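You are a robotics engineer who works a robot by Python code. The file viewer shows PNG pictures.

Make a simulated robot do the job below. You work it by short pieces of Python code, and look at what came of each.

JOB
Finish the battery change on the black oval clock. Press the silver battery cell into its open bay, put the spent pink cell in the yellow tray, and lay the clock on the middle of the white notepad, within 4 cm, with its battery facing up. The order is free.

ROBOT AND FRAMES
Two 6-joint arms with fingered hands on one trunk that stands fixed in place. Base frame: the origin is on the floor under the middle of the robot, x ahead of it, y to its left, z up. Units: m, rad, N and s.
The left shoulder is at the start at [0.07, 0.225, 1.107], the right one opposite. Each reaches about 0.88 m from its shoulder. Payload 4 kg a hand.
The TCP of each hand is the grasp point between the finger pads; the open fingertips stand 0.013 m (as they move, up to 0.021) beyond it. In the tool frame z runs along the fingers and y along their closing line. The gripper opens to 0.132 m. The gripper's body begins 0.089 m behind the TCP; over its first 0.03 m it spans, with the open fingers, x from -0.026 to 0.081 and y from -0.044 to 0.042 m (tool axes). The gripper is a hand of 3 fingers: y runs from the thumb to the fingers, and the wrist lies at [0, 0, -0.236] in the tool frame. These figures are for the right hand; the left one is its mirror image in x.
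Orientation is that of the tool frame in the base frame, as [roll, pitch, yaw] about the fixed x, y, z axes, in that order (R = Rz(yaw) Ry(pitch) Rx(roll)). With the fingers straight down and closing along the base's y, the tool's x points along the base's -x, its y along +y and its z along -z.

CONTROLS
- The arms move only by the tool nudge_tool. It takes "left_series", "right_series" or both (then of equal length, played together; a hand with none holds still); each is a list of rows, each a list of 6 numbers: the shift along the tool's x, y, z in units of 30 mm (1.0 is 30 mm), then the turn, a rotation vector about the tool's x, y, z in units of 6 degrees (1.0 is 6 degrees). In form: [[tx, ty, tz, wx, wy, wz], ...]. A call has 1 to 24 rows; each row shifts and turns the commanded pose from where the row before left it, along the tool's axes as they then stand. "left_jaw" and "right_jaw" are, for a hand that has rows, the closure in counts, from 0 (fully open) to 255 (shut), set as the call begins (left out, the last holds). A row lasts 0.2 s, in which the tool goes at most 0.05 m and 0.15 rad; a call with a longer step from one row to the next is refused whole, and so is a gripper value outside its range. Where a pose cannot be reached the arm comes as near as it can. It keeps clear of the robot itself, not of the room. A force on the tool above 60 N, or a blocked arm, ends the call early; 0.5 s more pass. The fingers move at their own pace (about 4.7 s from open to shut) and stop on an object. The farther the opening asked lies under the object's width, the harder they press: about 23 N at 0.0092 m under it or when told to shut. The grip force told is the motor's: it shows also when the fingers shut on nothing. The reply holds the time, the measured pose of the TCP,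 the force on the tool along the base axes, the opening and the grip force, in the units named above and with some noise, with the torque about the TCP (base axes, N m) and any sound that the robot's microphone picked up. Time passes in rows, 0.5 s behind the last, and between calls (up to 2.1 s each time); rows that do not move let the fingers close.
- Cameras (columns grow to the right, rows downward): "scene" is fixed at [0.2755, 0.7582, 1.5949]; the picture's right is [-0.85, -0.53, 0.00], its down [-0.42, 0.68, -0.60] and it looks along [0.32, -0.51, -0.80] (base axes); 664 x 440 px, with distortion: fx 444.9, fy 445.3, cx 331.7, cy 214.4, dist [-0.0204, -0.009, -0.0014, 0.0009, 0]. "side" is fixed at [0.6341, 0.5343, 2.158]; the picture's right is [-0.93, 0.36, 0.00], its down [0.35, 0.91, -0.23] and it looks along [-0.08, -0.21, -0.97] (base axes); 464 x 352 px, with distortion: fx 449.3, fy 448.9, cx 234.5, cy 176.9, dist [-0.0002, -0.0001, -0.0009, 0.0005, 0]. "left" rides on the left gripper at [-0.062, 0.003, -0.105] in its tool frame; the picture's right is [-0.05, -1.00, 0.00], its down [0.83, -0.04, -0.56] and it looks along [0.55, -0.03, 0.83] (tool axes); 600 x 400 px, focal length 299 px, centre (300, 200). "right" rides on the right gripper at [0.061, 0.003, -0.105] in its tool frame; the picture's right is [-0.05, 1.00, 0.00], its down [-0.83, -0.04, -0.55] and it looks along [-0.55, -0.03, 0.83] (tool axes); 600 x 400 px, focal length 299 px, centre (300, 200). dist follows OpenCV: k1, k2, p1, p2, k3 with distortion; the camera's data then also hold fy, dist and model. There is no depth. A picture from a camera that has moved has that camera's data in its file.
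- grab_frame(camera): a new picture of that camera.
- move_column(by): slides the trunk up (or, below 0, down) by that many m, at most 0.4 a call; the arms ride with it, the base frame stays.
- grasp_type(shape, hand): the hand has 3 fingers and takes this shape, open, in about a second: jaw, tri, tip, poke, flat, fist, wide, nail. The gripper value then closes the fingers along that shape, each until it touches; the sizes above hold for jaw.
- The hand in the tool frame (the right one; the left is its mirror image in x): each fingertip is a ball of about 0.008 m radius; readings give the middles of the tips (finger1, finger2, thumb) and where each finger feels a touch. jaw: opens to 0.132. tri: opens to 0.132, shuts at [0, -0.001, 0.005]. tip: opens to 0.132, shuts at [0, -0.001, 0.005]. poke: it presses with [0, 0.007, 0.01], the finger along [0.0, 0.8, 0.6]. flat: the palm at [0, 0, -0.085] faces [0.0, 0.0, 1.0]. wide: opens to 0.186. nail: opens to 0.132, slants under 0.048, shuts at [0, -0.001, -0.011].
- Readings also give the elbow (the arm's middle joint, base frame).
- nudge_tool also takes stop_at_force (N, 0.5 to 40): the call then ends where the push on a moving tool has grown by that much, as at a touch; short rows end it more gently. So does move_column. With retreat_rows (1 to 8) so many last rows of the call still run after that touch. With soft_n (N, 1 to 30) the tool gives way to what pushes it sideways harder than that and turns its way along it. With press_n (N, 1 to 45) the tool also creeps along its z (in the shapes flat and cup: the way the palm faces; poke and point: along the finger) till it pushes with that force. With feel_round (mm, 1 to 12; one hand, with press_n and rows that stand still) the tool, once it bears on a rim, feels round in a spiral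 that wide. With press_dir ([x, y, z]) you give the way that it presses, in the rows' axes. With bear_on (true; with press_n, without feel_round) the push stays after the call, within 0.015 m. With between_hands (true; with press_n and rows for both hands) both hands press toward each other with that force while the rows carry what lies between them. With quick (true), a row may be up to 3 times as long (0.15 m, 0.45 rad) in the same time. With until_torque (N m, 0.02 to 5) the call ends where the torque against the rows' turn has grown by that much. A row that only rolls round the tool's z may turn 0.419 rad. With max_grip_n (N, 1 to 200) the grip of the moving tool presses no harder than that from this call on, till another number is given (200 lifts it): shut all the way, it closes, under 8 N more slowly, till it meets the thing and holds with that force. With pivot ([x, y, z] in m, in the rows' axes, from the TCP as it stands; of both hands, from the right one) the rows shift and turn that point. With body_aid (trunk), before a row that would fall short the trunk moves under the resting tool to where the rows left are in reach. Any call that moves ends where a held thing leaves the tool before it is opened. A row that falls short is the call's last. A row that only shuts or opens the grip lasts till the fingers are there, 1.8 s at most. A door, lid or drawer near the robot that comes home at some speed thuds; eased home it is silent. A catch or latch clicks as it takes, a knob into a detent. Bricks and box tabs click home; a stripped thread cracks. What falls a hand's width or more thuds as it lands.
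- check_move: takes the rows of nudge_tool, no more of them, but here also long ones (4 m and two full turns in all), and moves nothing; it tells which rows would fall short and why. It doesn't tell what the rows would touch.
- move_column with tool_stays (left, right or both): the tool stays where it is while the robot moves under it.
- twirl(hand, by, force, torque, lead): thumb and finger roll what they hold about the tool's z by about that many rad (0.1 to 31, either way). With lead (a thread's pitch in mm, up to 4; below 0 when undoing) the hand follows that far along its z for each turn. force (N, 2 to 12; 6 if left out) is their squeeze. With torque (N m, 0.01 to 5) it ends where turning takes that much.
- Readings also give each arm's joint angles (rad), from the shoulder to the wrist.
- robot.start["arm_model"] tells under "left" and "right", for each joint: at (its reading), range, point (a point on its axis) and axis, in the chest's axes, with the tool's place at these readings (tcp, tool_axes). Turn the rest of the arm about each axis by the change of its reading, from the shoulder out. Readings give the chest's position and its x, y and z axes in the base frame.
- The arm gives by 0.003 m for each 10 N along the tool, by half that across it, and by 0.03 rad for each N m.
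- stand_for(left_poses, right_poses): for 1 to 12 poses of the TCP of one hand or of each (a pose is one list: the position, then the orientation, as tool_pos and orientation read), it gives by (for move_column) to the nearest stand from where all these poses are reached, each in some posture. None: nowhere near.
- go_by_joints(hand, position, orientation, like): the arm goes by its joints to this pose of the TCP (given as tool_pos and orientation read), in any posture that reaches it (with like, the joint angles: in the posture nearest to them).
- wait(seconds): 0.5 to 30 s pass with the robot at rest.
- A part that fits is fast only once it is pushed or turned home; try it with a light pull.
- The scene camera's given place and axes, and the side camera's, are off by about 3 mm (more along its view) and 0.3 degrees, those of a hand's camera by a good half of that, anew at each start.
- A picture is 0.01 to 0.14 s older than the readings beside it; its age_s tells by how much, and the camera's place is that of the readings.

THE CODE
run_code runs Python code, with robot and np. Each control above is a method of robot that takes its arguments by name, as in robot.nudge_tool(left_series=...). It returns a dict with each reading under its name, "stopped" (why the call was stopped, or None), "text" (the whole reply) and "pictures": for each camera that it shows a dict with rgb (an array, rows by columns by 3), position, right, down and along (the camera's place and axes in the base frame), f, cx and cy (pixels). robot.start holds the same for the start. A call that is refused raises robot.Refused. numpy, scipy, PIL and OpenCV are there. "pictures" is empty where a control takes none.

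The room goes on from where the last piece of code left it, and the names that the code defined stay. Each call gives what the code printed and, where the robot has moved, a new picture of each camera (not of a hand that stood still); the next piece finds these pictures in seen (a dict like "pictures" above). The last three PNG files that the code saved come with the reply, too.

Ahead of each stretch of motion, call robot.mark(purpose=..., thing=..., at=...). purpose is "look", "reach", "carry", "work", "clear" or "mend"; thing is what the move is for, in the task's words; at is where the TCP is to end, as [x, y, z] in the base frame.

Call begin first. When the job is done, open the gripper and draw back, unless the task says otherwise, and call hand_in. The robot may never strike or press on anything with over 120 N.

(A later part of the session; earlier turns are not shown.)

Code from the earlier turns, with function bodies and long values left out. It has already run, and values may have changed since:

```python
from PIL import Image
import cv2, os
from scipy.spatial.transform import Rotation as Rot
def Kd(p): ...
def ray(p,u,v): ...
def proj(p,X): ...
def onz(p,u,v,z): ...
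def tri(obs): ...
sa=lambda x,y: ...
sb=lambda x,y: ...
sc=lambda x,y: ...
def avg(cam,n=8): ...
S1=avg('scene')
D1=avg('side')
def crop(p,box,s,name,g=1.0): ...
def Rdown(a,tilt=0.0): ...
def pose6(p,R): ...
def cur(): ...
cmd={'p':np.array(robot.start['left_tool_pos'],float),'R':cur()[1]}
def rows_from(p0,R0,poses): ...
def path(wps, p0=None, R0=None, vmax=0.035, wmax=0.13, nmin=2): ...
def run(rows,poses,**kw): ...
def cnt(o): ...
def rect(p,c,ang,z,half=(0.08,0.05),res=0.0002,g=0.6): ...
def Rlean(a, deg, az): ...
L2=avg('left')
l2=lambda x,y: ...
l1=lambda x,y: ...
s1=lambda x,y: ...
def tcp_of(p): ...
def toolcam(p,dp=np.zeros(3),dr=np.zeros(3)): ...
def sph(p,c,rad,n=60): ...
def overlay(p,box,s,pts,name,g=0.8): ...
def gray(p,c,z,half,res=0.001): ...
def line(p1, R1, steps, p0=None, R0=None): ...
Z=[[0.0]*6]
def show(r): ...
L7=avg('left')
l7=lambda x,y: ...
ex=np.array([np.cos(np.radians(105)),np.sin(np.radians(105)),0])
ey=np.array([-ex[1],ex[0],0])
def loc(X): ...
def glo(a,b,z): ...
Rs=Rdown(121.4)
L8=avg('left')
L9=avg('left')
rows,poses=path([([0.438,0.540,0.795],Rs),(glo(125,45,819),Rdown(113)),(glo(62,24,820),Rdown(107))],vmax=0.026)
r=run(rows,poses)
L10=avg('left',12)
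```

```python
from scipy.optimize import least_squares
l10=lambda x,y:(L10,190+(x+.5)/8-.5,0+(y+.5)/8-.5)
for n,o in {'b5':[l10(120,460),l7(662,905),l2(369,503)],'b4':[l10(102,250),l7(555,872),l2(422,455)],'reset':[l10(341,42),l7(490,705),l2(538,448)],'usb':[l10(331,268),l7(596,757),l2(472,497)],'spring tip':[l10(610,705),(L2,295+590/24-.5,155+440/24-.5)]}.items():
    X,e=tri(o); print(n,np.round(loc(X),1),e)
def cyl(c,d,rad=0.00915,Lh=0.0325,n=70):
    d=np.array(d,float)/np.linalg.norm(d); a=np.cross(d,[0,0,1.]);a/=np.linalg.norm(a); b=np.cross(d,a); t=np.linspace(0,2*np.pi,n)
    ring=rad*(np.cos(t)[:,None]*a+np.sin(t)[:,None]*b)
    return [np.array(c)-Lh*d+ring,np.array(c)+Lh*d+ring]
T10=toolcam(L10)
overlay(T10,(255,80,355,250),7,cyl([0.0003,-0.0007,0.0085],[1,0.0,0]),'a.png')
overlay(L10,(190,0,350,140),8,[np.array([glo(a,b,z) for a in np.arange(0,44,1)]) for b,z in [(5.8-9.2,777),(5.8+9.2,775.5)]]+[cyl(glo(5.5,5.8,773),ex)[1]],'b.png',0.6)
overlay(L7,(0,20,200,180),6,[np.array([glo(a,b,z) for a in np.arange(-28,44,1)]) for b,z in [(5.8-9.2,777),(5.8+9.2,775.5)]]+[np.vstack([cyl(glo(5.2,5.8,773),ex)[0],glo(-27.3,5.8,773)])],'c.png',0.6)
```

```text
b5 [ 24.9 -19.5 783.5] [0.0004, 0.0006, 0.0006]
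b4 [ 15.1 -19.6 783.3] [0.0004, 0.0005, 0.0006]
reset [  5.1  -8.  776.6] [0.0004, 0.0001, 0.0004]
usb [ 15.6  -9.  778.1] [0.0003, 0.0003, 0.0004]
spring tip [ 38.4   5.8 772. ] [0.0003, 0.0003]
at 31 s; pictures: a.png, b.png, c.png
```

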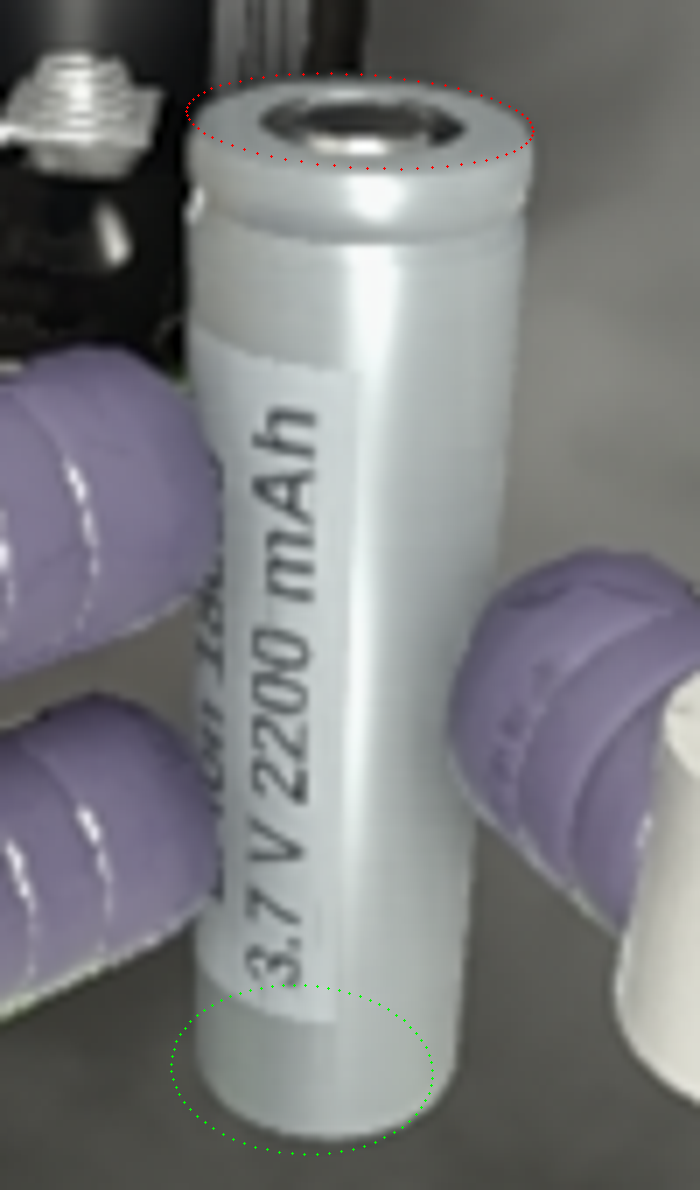

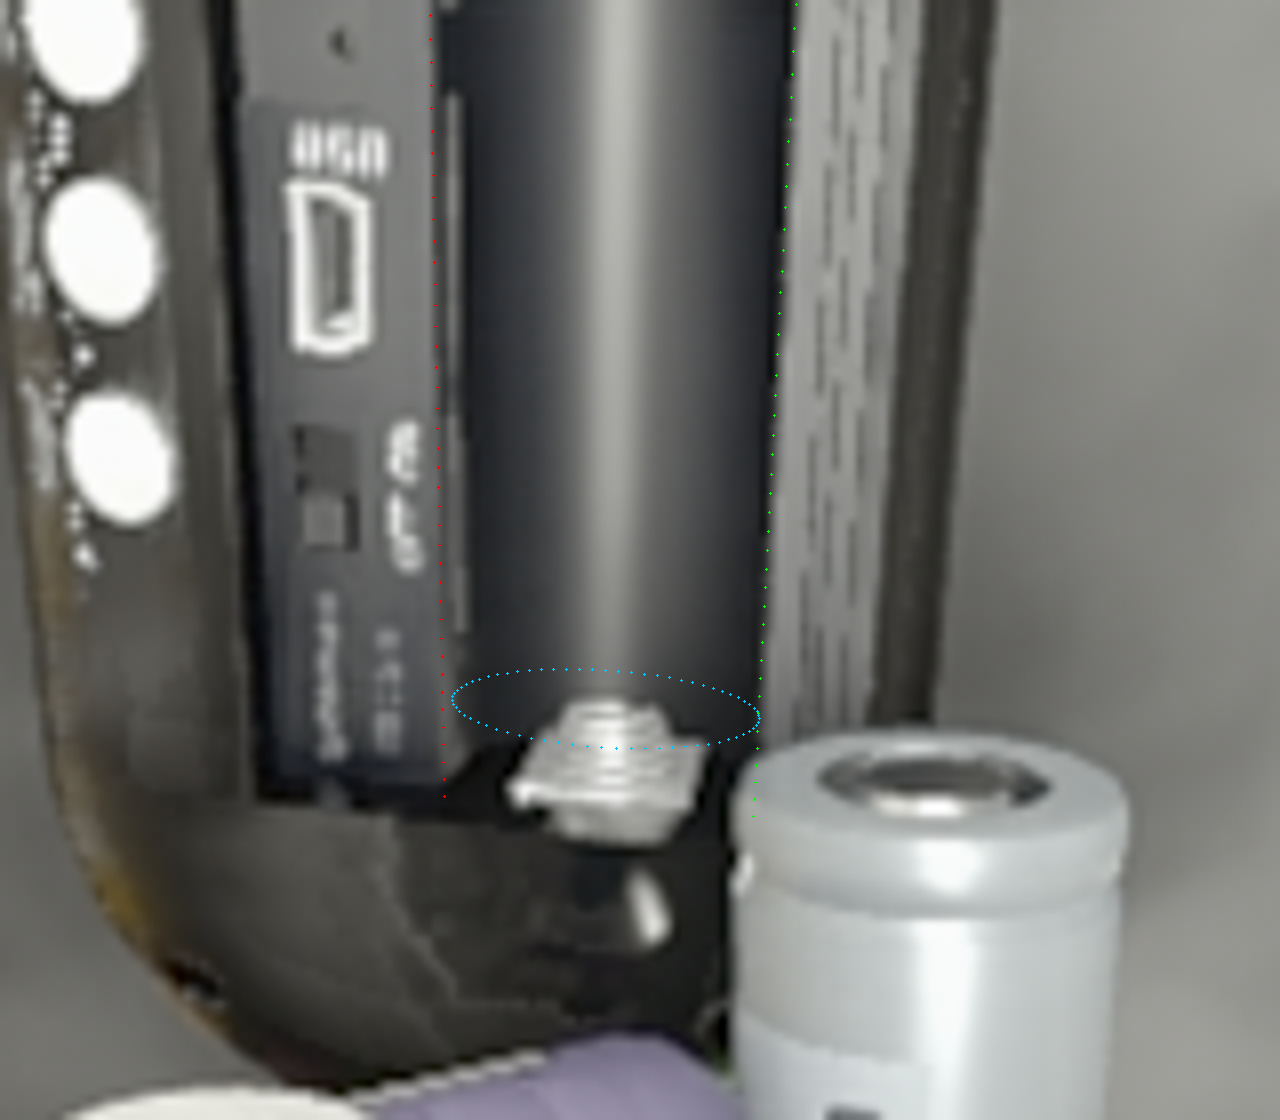

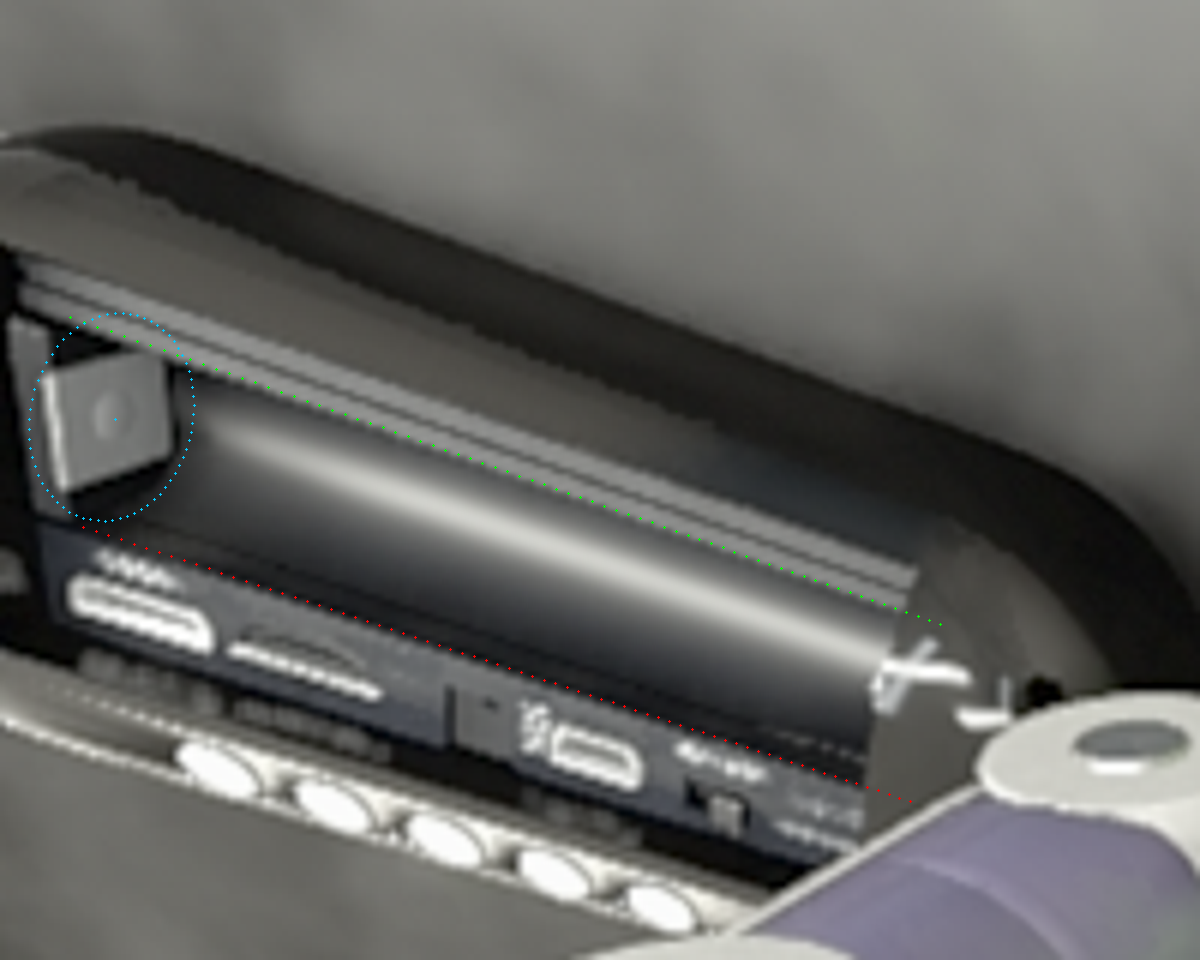

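```python
cT=np.array([0.0001,-0.0016,0.0085]); dT=np.array([1,-0.025,0]); dT/=np.linalg.norm(dT)
Rb=Rlean(105,12,15)*Rot.from_rotvec([0,0,0.025])
print(Rb.apply(dT),ex)
tcp_for=lambda a,b,z:glo(a,b,z)-Rb.apply(cT)
rows,poses=path([(tcp_for(14,8,806),Rlean(104,11,15)),(tcp_for(6,5.8,800),Rb)],vmax=0.015,wmax=0.06)
print(len(rows),robot.check_move(left_series=rows)['text'])
r=run(rows,poses); show(r)
def look(nm='a.png',n=12):
    L=avg('left',n); p,R=tcp_of(L); c=p+R.apply(cT); d=R.apply(dT)
    print('cell',loc(c),'dir',d@ex,d@ey,d[2])
    overlay(L,(225,40,385,260),6,[np.array([glo(a,b,z) for a in np.arange(-28,44,1)]) for b,z in [(5.8-9.2,777),(5.8+9.2,775.5)]]+[np.vstack(cyl(c,d)),np.array([glo(-27.85,b,779.2) for b in np.linspace(1,10.7,12)]+[glo(a,-19.55,783.2) for a in np.linspace(-14.4,24.8,5)])],nm,0.6)
    return L
L11=look()
```

```text
[-0.2588  0.9659  0.    ] [-0.2588  0.9659  0.    ]
6 every row is in reach
left fingertips at the last pose, as now bent (base frame): [[0.553, 0.381, 0.806], [0.547, 0.405, 0.805], [0.522, 0.386, 0.801]]
stopped: None
t: 32.6
left_tool_pos: [0.5359, 0.3884, 0.8074]
left_orientation: [2.938, -0.013, 1.81]
left_force: [0.1, 0.0, -0.9]
left_wrist_torque: [0.02, 0.02, -0.02]
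left_opening: 0.0133
left_grasp_force: 9.6
left_fingertips: [[-0.0123, 0.0137, 0.005], [0.0123, 0.0142, 0.0059], [0.0002, -0.0143, 0.0041]]
left_touch: [[-0.0115, 0.0093, 0.0071], [0.0105, 0.0078, 0.0064], [0.0003, -0.0088, 0.006]]
left_joint angles: [2.442, 0.614, 0.0, 1.862, -1.073, -0.471, 0.733]
left joints allow a turn about the tool's z of: [3.665, -2.269]
cell [  7.3865   6.1602 799.2564] dir 0.999987530176909 -0.00045862791246222803 0.004972841353099667
at 33 s; pictures: scene, left, side, a.png
```

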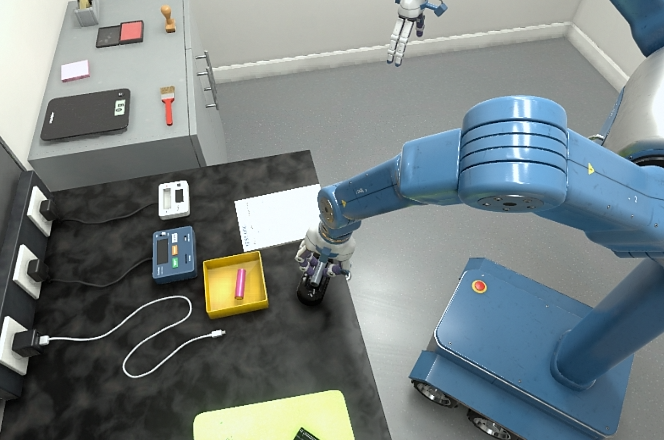

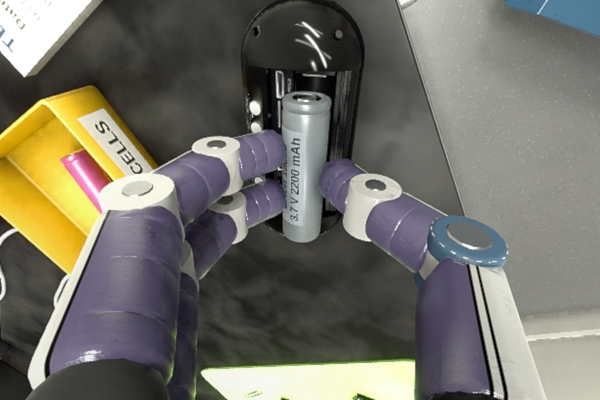

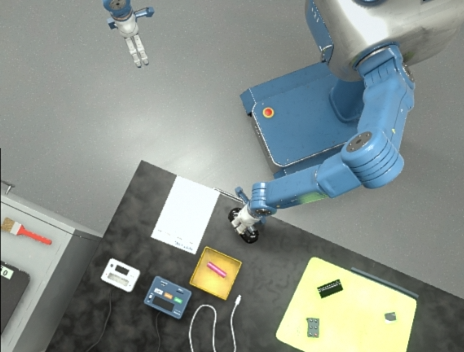

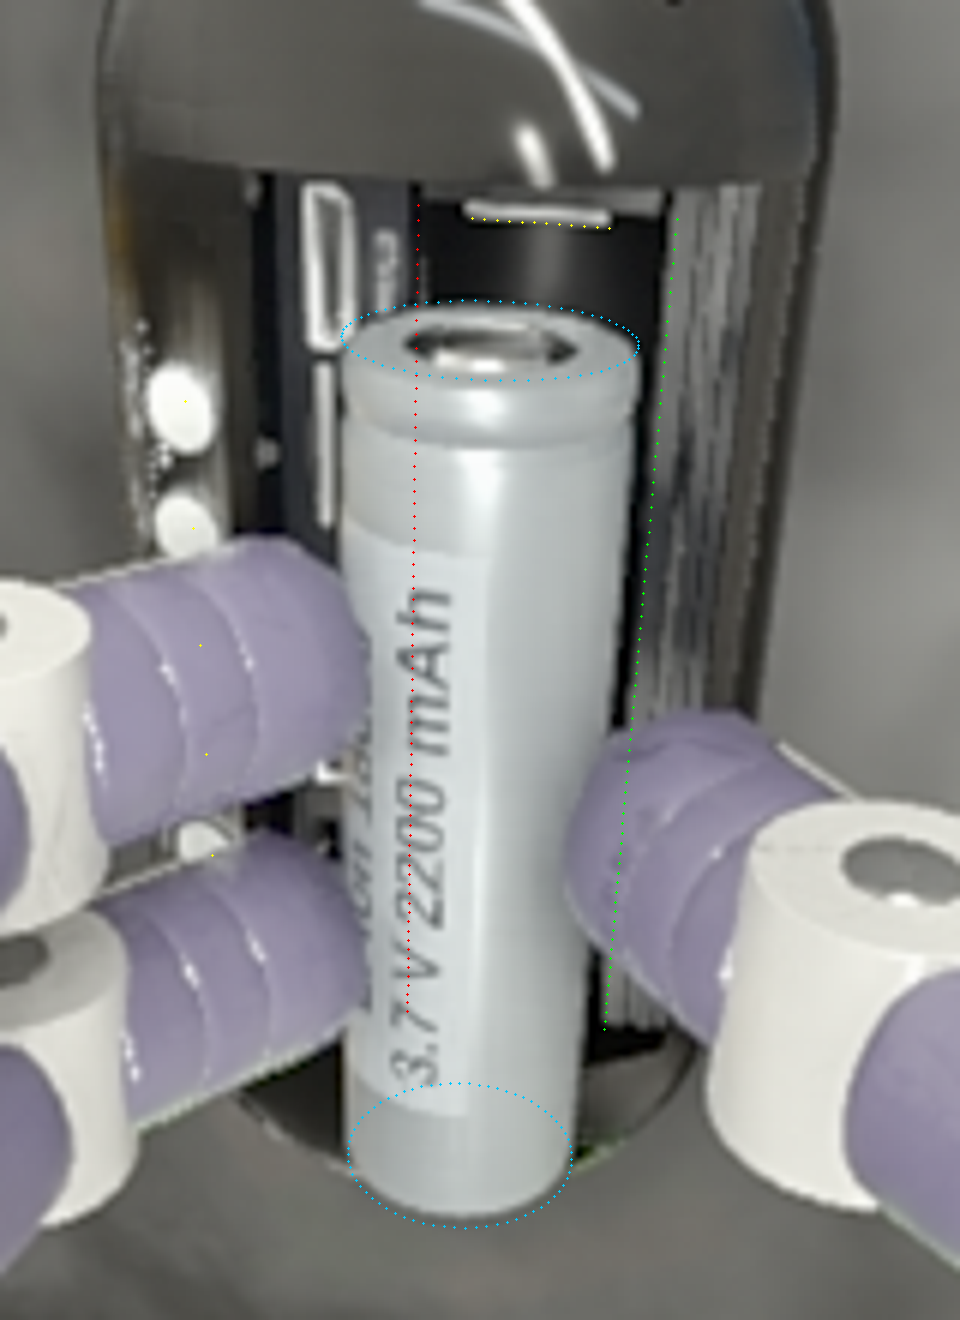

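```python
dv=lambda a,b,z:(a*ex+b*ey+np.array([0,0,z]))/1000
rows,poses=line(cmd['p']+dv(-1.8,-0.6,-9),Rb,[3,3,2,1])
r=run(rows,poses,stop_at_force=2); show(r)
L12=look()
```

```text
stopped: None
t: 33.7
left_tool_pos: [0.5359, 0.3876, 0.7982]
left_orientation: [2.938, -0.011, 1.808]
left_force: [-0.8, -0.1, -0.4]
left_wrist_torque: [0.01, 0.01, 0.0]
left_opening: 0.0134
left_grasp_force: 9.5
left_fingertips: [[-0.0123, 0.0137, 0.005], [0.011, 0.0133, 0.0048], [-0.0009, -0.0165, 0.0039]]
left_touch: [[-0.0125, 0.0082, 0.0059], [0.0119, 0.0083, 0.007], [0.0005, -0.009, 0.0062]]
left_joint angles: [2.414, 0.602, 0.0, 1.855, -1.073, -0.445, 0.738]
left joints allow a turn about the tool's z of: [3.665, -2.269]
cell [  5.3042   6.     790.4005] dir 0.999992273087963 -0.002734621408802601 0.002824112271069107
at 34 s; pictures: scene, left, side, a.png
```

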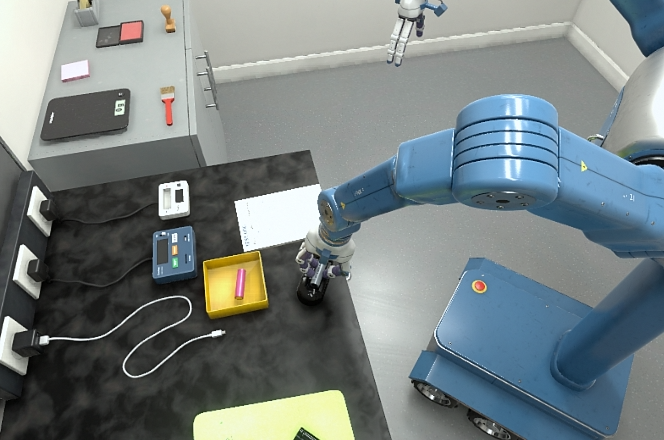

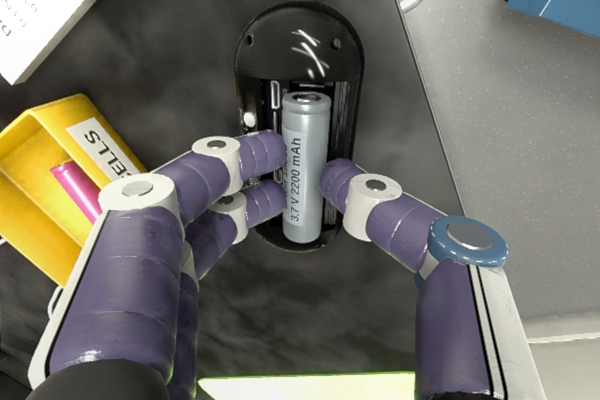

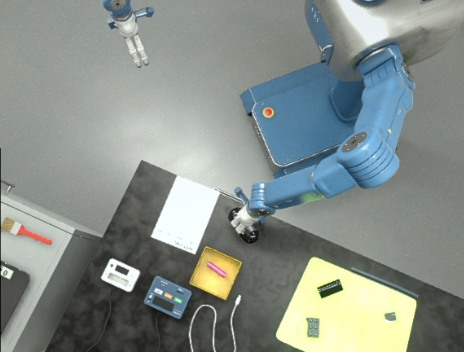

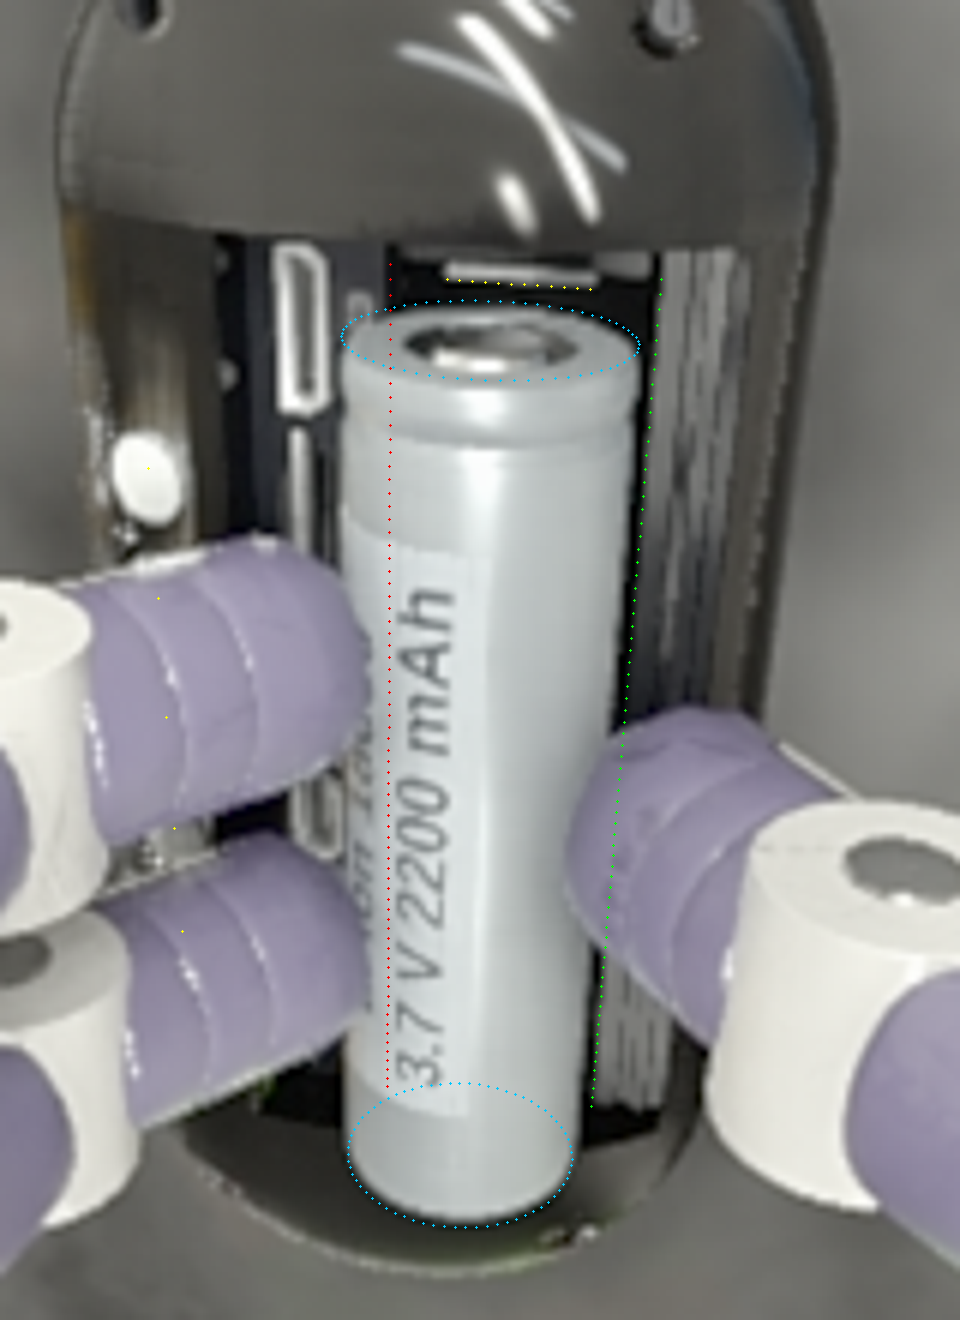

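```python
rows,poses=line(cmd['p']+dv(0.1,-0.2,-5),Rb,[1.3,1.1,1,0.8,0.8])
r=run(rows,poses,stop_at_force=1.5); show(r)
L13=look()
```

```text
stopped: stopped in row 5 (left hand): the force on the tool changed by as much as was asked; the commanded pose now lies on the row's line, as far along as the tool got
t: 35.5
left_tool_pos: [0.537, 0.3883, 0.7948]
left_orientation: [2.936, -0.008, 1.807]
left_force: [-0.3, 0.0, -0.4]
left_wrist_torque: [-0.06, -0.01, -0.05]
left_opening: 0.0139
left_grasp_force: 10.2
left_fingertips: [[-0.0123, 0.0137, 0.005], [0.011, 0.0133, 0.0048], [-0.0009, -0.0165, 0.0039]]
left_touch: [[-0.0122, 0.0095, 0.0058], [0.0109, 0.0084, 0.007], [-0.0001, -0.0093, 0.0056]]
left_joint angles: [2.4, 0.604, 0.0, 1.847, -1.075, -0.436, 0.738]
left joints allow a turn about the tool's z of: [3.665, -2.269]
stopped in row 5 (left hand): the force on the tool changed by as much as was asked; the commanded pose now lies on the row's line, as far along as the tool got
cell [  5.4261   3.8782 786.1786] dir 0.9999971556885736 -0.0005200302711373904 0.0023276991385336398
at 36 s; pictures: scene, left, side, a.png
```

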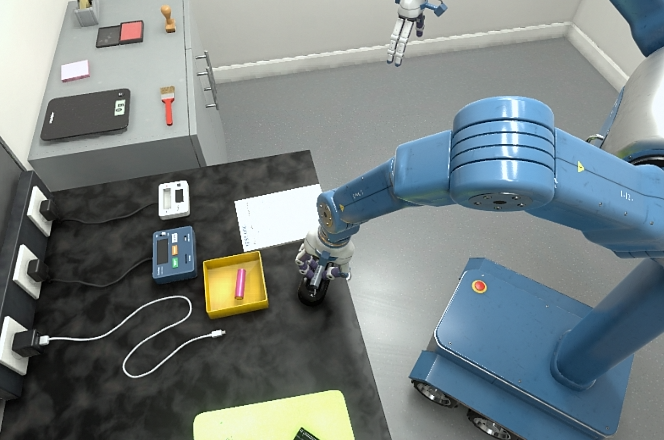

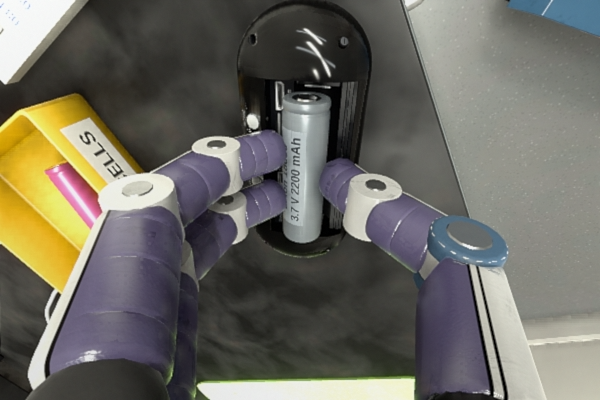

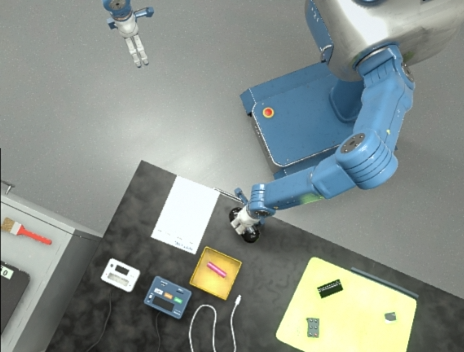

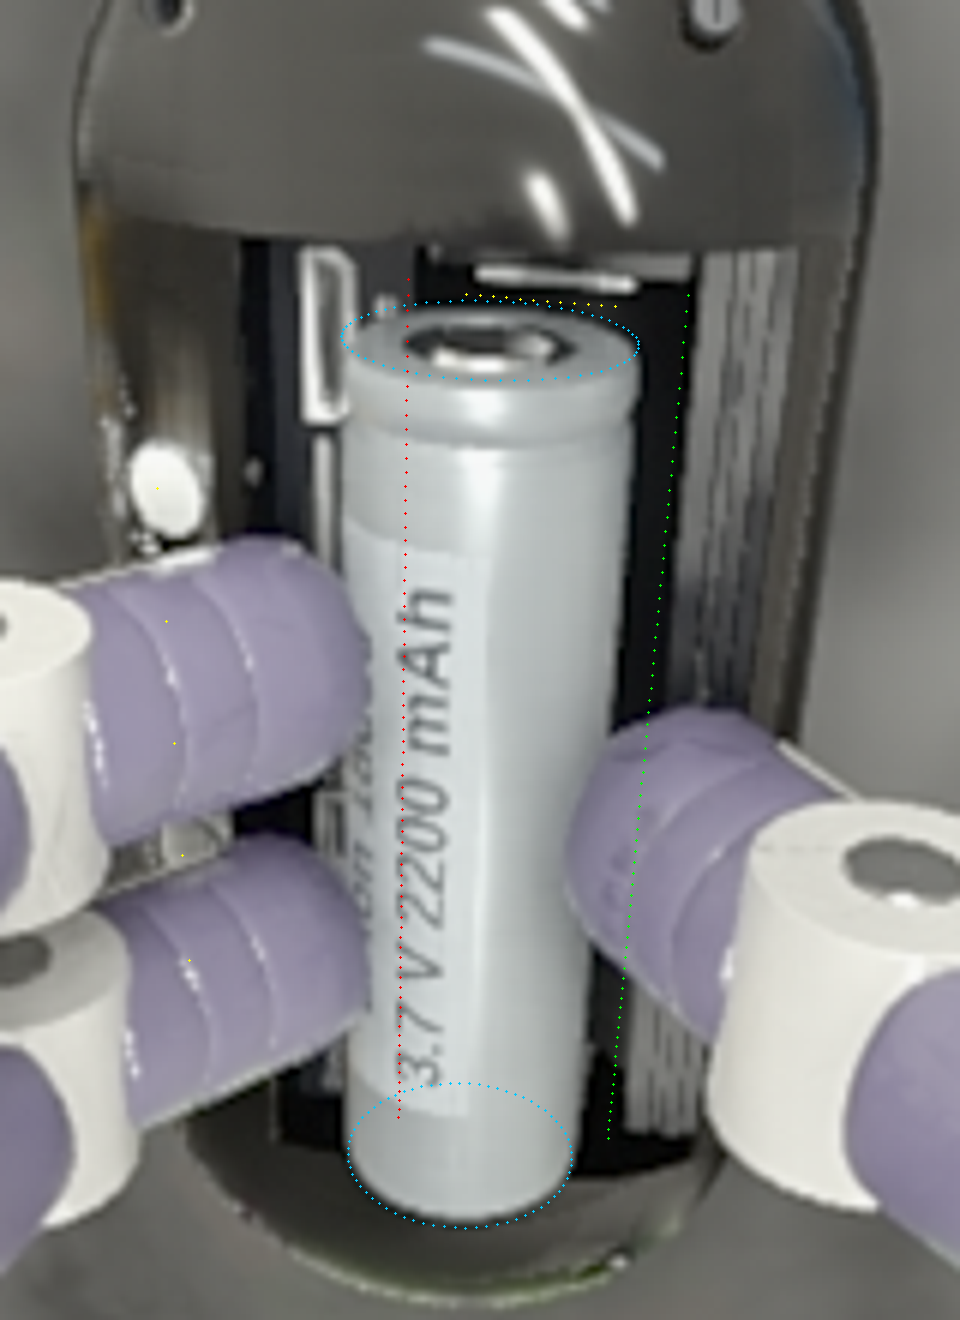

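```python
def g8(p,g=0.6): return (255*(np.asarray(p['rgb'],float).mean(2)/255)**g).astype(np.uint8)
def track(A,B,pts,win=21):
    p0=np.array(pts,np.float32).reshape(-1,1,2)
    p1,s,e=cv2.calcOpticalFlowPyrLK(g8(A),g8(B),p0,None,winSize=(win,win),maxLevel=2)
    return p1[:,0,:]
def shift_fit(A,B,pts,zs,win=21):
    X=np.array([onz(A,u,v,z) for (u,v),z in zip(pts,zs)]); q=track(A,B,pts,win)
    f=lambda d:(proj(B,X+dv(*d))-q).ravel()
    s=least_squares(f,[0,0,0.],loss='soft_l1',f_scale=0.3)
    return s.x,np.round(f(s.x),1)
print('static',*shift_fit(L12,L13,[(80,95),(12,84),(98,120),(66,129),(198,382),(403,9),(92,138),(120,163)],[0.78,0.757,0.775,0.757,0.752,0.757,0.766,0.766]))
print('clock',*shift_fit(L12,L13,[(249,41),(336,44),(249,119),(275,84),(275,106),(300,84),(324,86)],[0.7805,0.7805,0.783,0.778,0.778,0.779,0.779],11))
Image.fromarray(np.dstack([g8(L12),g8(L13),g8(L13)])).resize((1500,1000),Image.BICUBIC).save('a.png')
S13=avg('scene');D13=avg('side')
a=crop(S13,(285,240,360,315),8,'b.png',0.6);b=crop(S1,(285,240,360,315),8,'b.png',0.6)
c=crop(D13,(220,200,280,260),10,'b.png',0.6);d=crop(D1,(220,200,280,260),10,'b.png',0.6)
Image.fromarray(np.vstack([np.hstack([a,b]),np.hstack([c,d])])).save('b.png')
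```

```text
static [-0.8299 -0.9255  0.0882] [-1.   0.   7.8 -1.1 -0.6  0.1  0.6 -0.3 -0.9 -0.4  0.4  0.9 -0.  -0.
 -0.1  0. ]
clock [-0.744   0.7844 -0.0057] [ 0.   0.1  0.6  0.5 -0.2 -0.4 -0.1 -0.2 -0.3 -0.3  0.   0.2  0.1  0. ]
at 36 s; pictures: a.png, b.png
```

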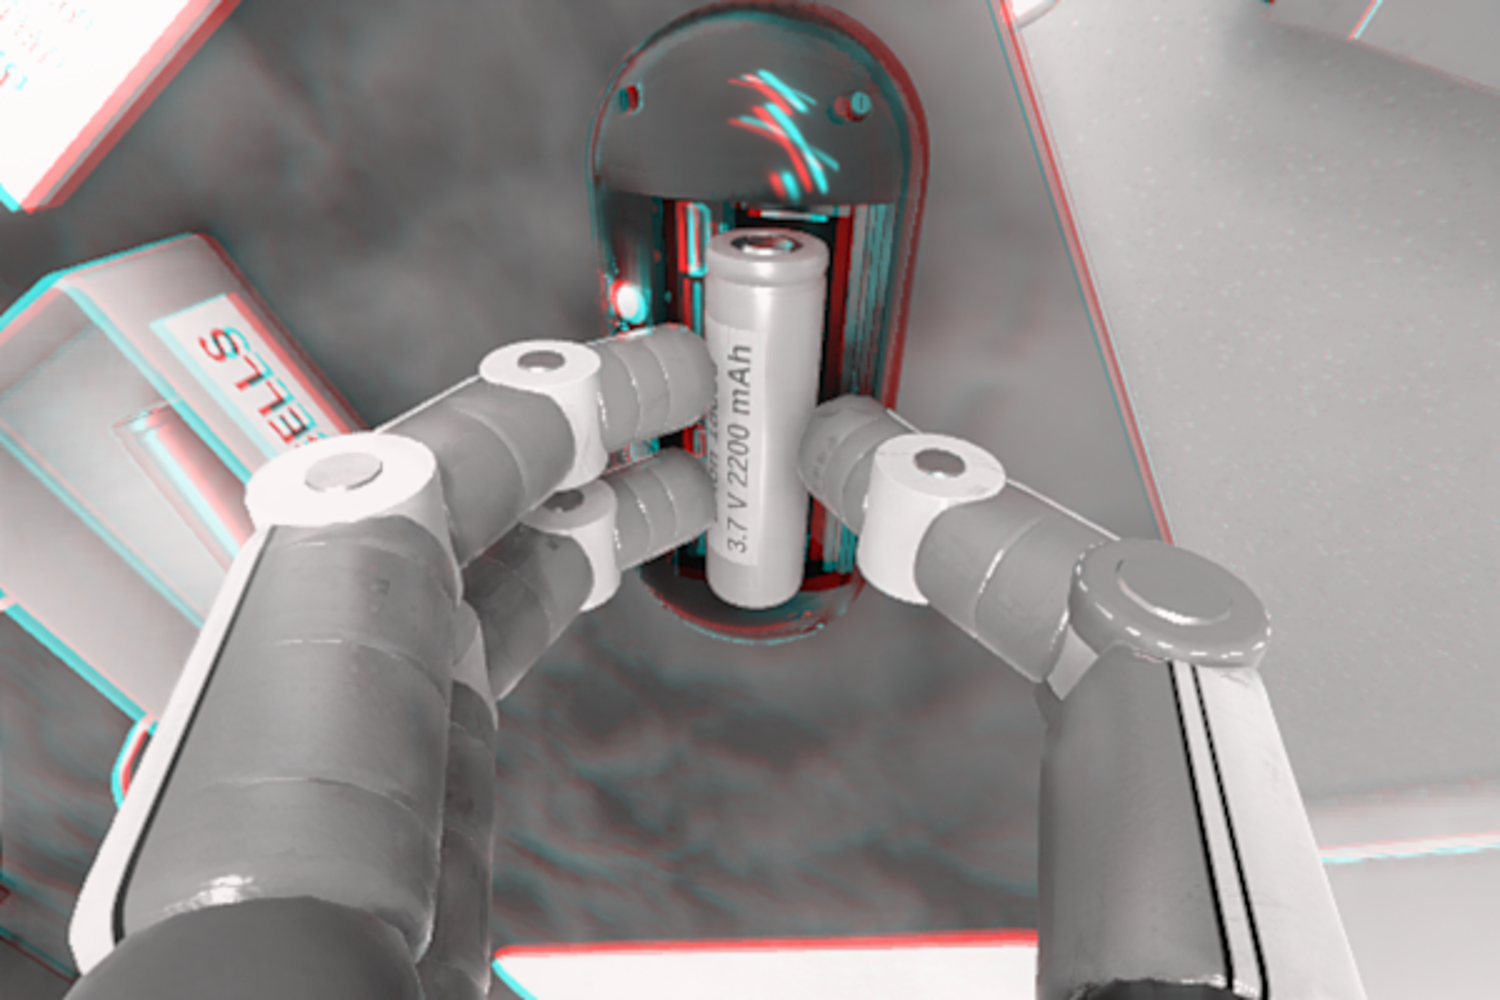

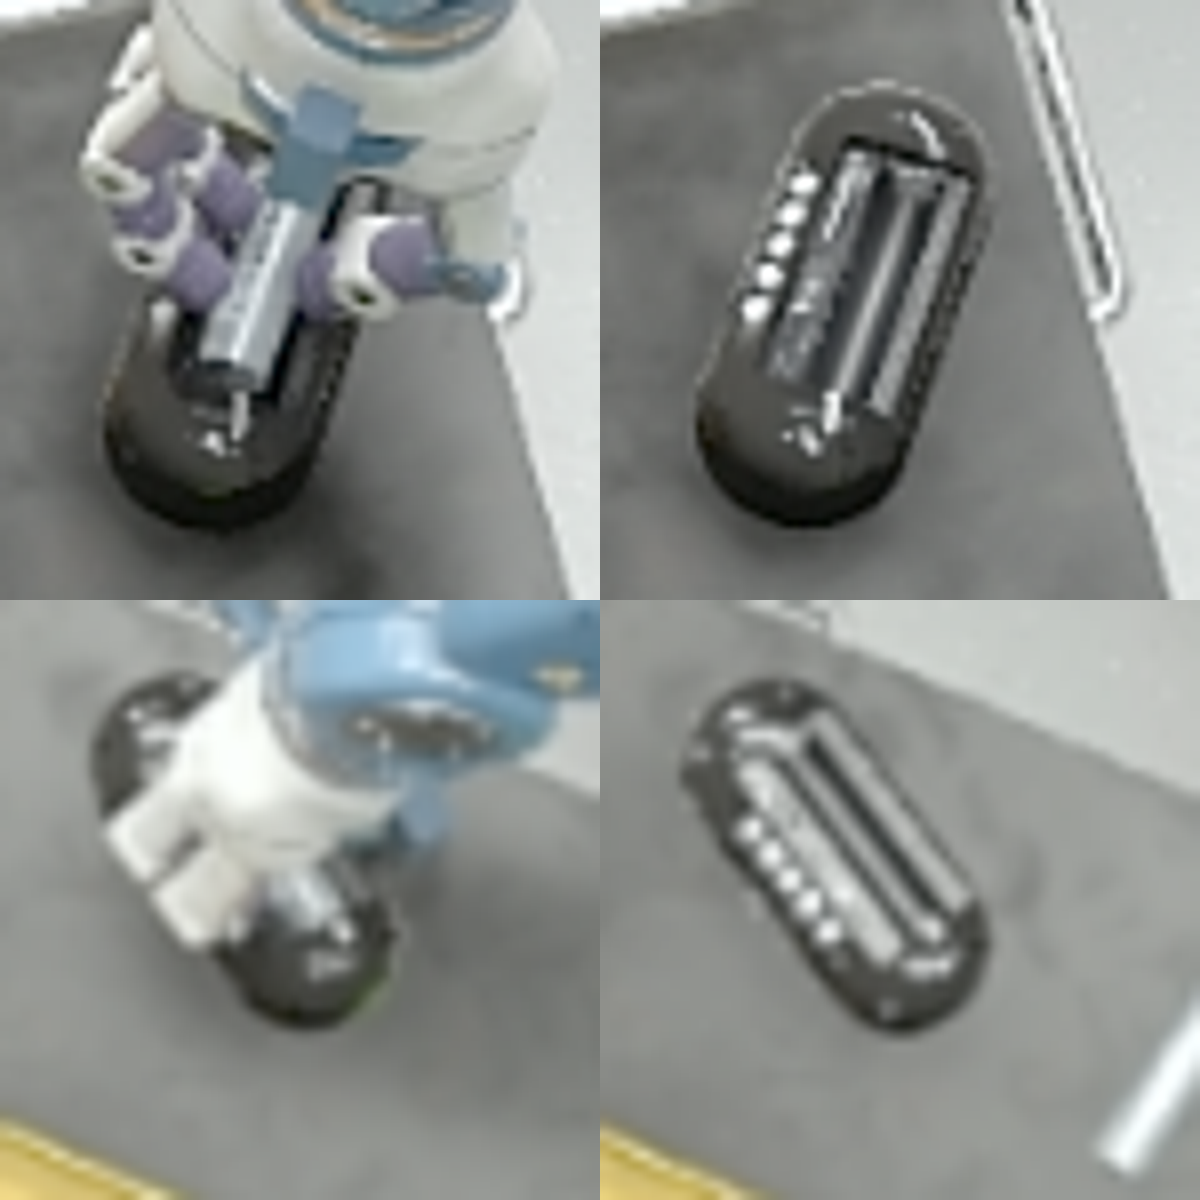

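```python
rows,poses=line(cmd['p']+dv(-0.9,2.6,1.0),cmd['R'],[1,1])
r=run(rows,poses); show(r)
L14=look()
SP=[(80,95),(98,120),(66,129),(198,382),(403,9),(92,138),(120,163)],[0.78,0.775,0.757,0.752,0.757,0.766,0.766]
CP=[(249,41),(336,44),(249,119),(275,84),(275,106),(300,84),(324,86)],[0.7805,0.7805,0.783,0.778,0.778,0.779,0.779]
print('static',*shift_fit(L12,L14,*SP)); print('clock',*shift_fit(L12,L14,*CP,11))
```

```text
stopped: None
t: 36.1
left_tool_pos: [0.5342, 0.387, 0.796]
left_orientation: [2.936, -0.01, 1.807]
left_force: [-0.1, -1.1, 0.5]
left_wrist_torque: [0.0, 0.01, 0.01]
left_opening: 0.0139
left_grasp_force: 9.7
left_fingertips: [[-0.0123, 0.0137, 0.005], [0.011, 0.0133, 0.0048], [-0.0009, -0.0165, 0.0039]]
left_touch: [[-0.0111, 0.0085, 0.0048], [0.011, 0.0077, 0.0073], [-0.0009, -0.0104, 0.0057]]
left_joint angles: [2.407, 0.606, 0.0, 1.859, -1.093, -0.436, 0.756]
left joints allow a turn about the tool's z of: [3.665, -2.269]
cell [  4.9348   7.7804 787.5835] dir 0.9999960802281962 -0.00040600664391813506 0.002770322516934719
static [-0.4107  0.7807  0.2978] [-1.2  0.1 -0.6  0.1  1.  -0.4 -1.1 -0.3  0.2  0.3  0.2 -0.2  0.1 -0.1]
clock [-0.3844  2.7828  0.631 ] [ 0.1 -0.2  0.6  0.6 -0.3 -0.4 -0.1 -0.2 -0.1 -0.1  0.5  0.1 -0.7  0.5]
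at 36 s; pictures: scene, side, a.png
```

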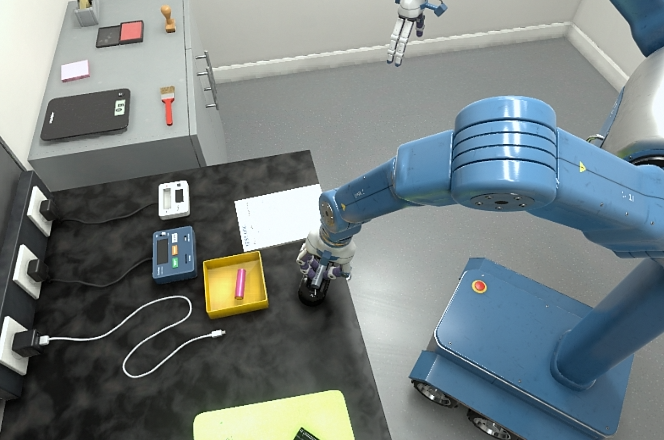

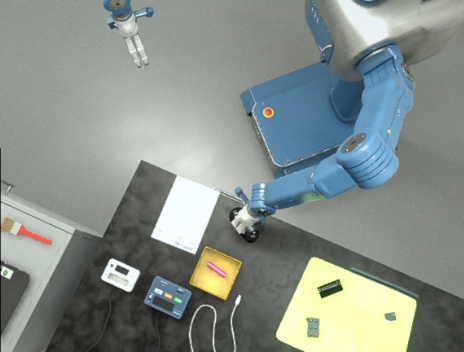

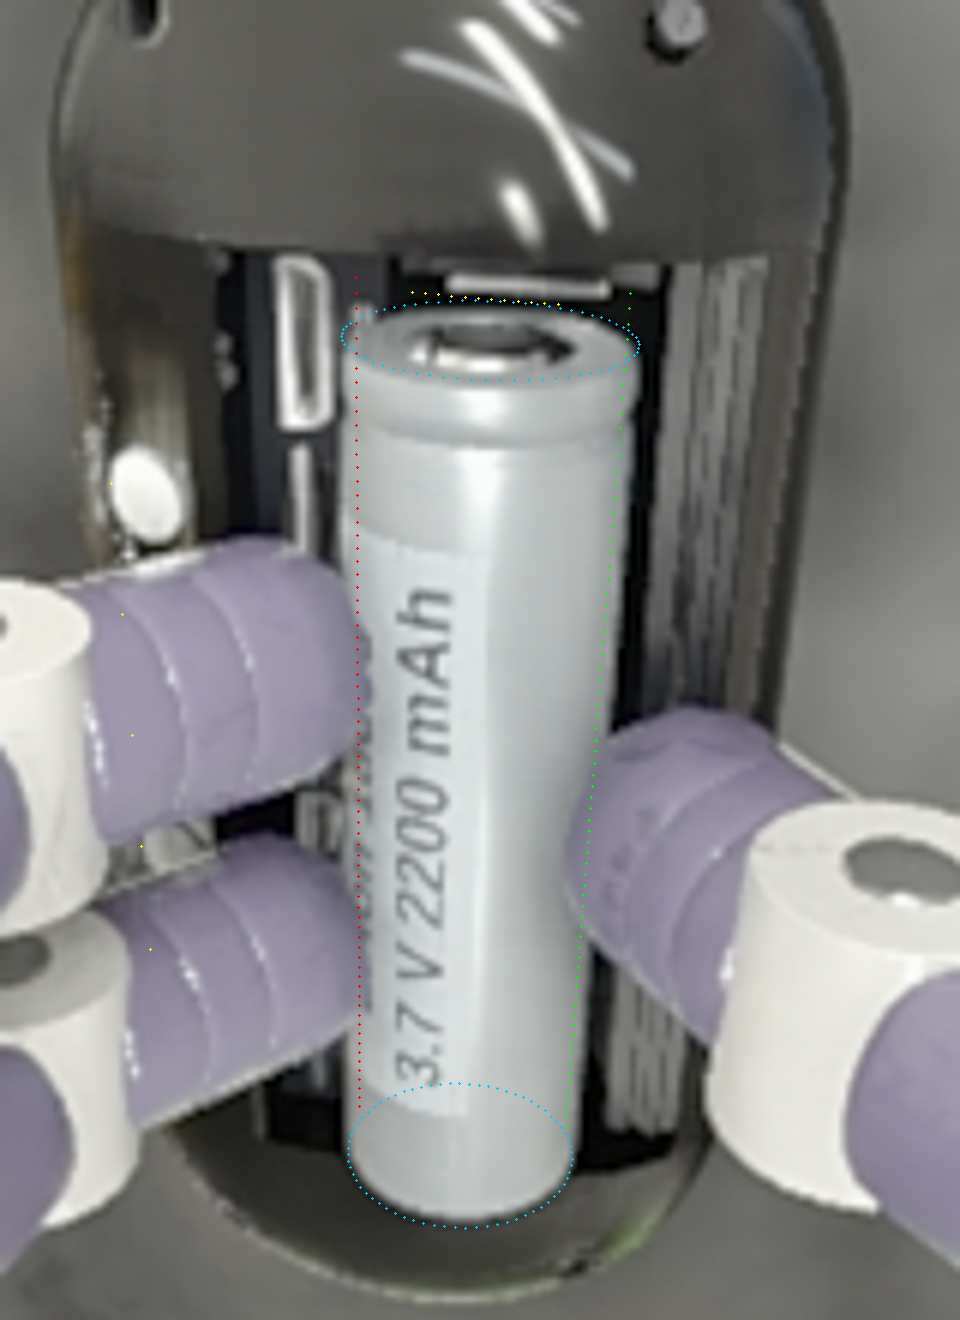

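```python
r=run(Z*2,[],left_jaw=cnt(0.021)); show(r)
L15=look()
S15=avg('scene'); crop(S15,(285,240,360,315),10,'b.png',0.6)
```

```text
stopped: None
t: 37.3
left_tool_pos: [0.5341, 0.3866, 0.7966]
left_orientation: [2.936, -0.008, 1.807]
left_force: [-0.2, -0.3, 1.6]
left_mean force: [0.09, 0.19, 0.16]
left_wrist_torque: [0.03, -0.02, 0.03]
left_opening: 0.021
left_grasp_force: 0.1
left_fingertips: [[-0.0123, 0.0179, 0.0044], [0.0124, 0.0168, 0.0059], [-0.0003, -0.0188, 0.0032]]
left_touch: [-, -, [-0.0038, -0.0197, 0.0132]]
left_joint angles: [2.409, 0.606, 0.0, 1.861, -1.093, -0.438, 0.757]
left joints allow a turn about the tool's z of: [3.665, -2.269]
cell [  4.7462   6.9744 787.6057] dir 0.9999950815912827 -0.0016116974927760114 0.0026905806873562792
at 37 s; pictures: scene, left, side, a.png, b.png
```

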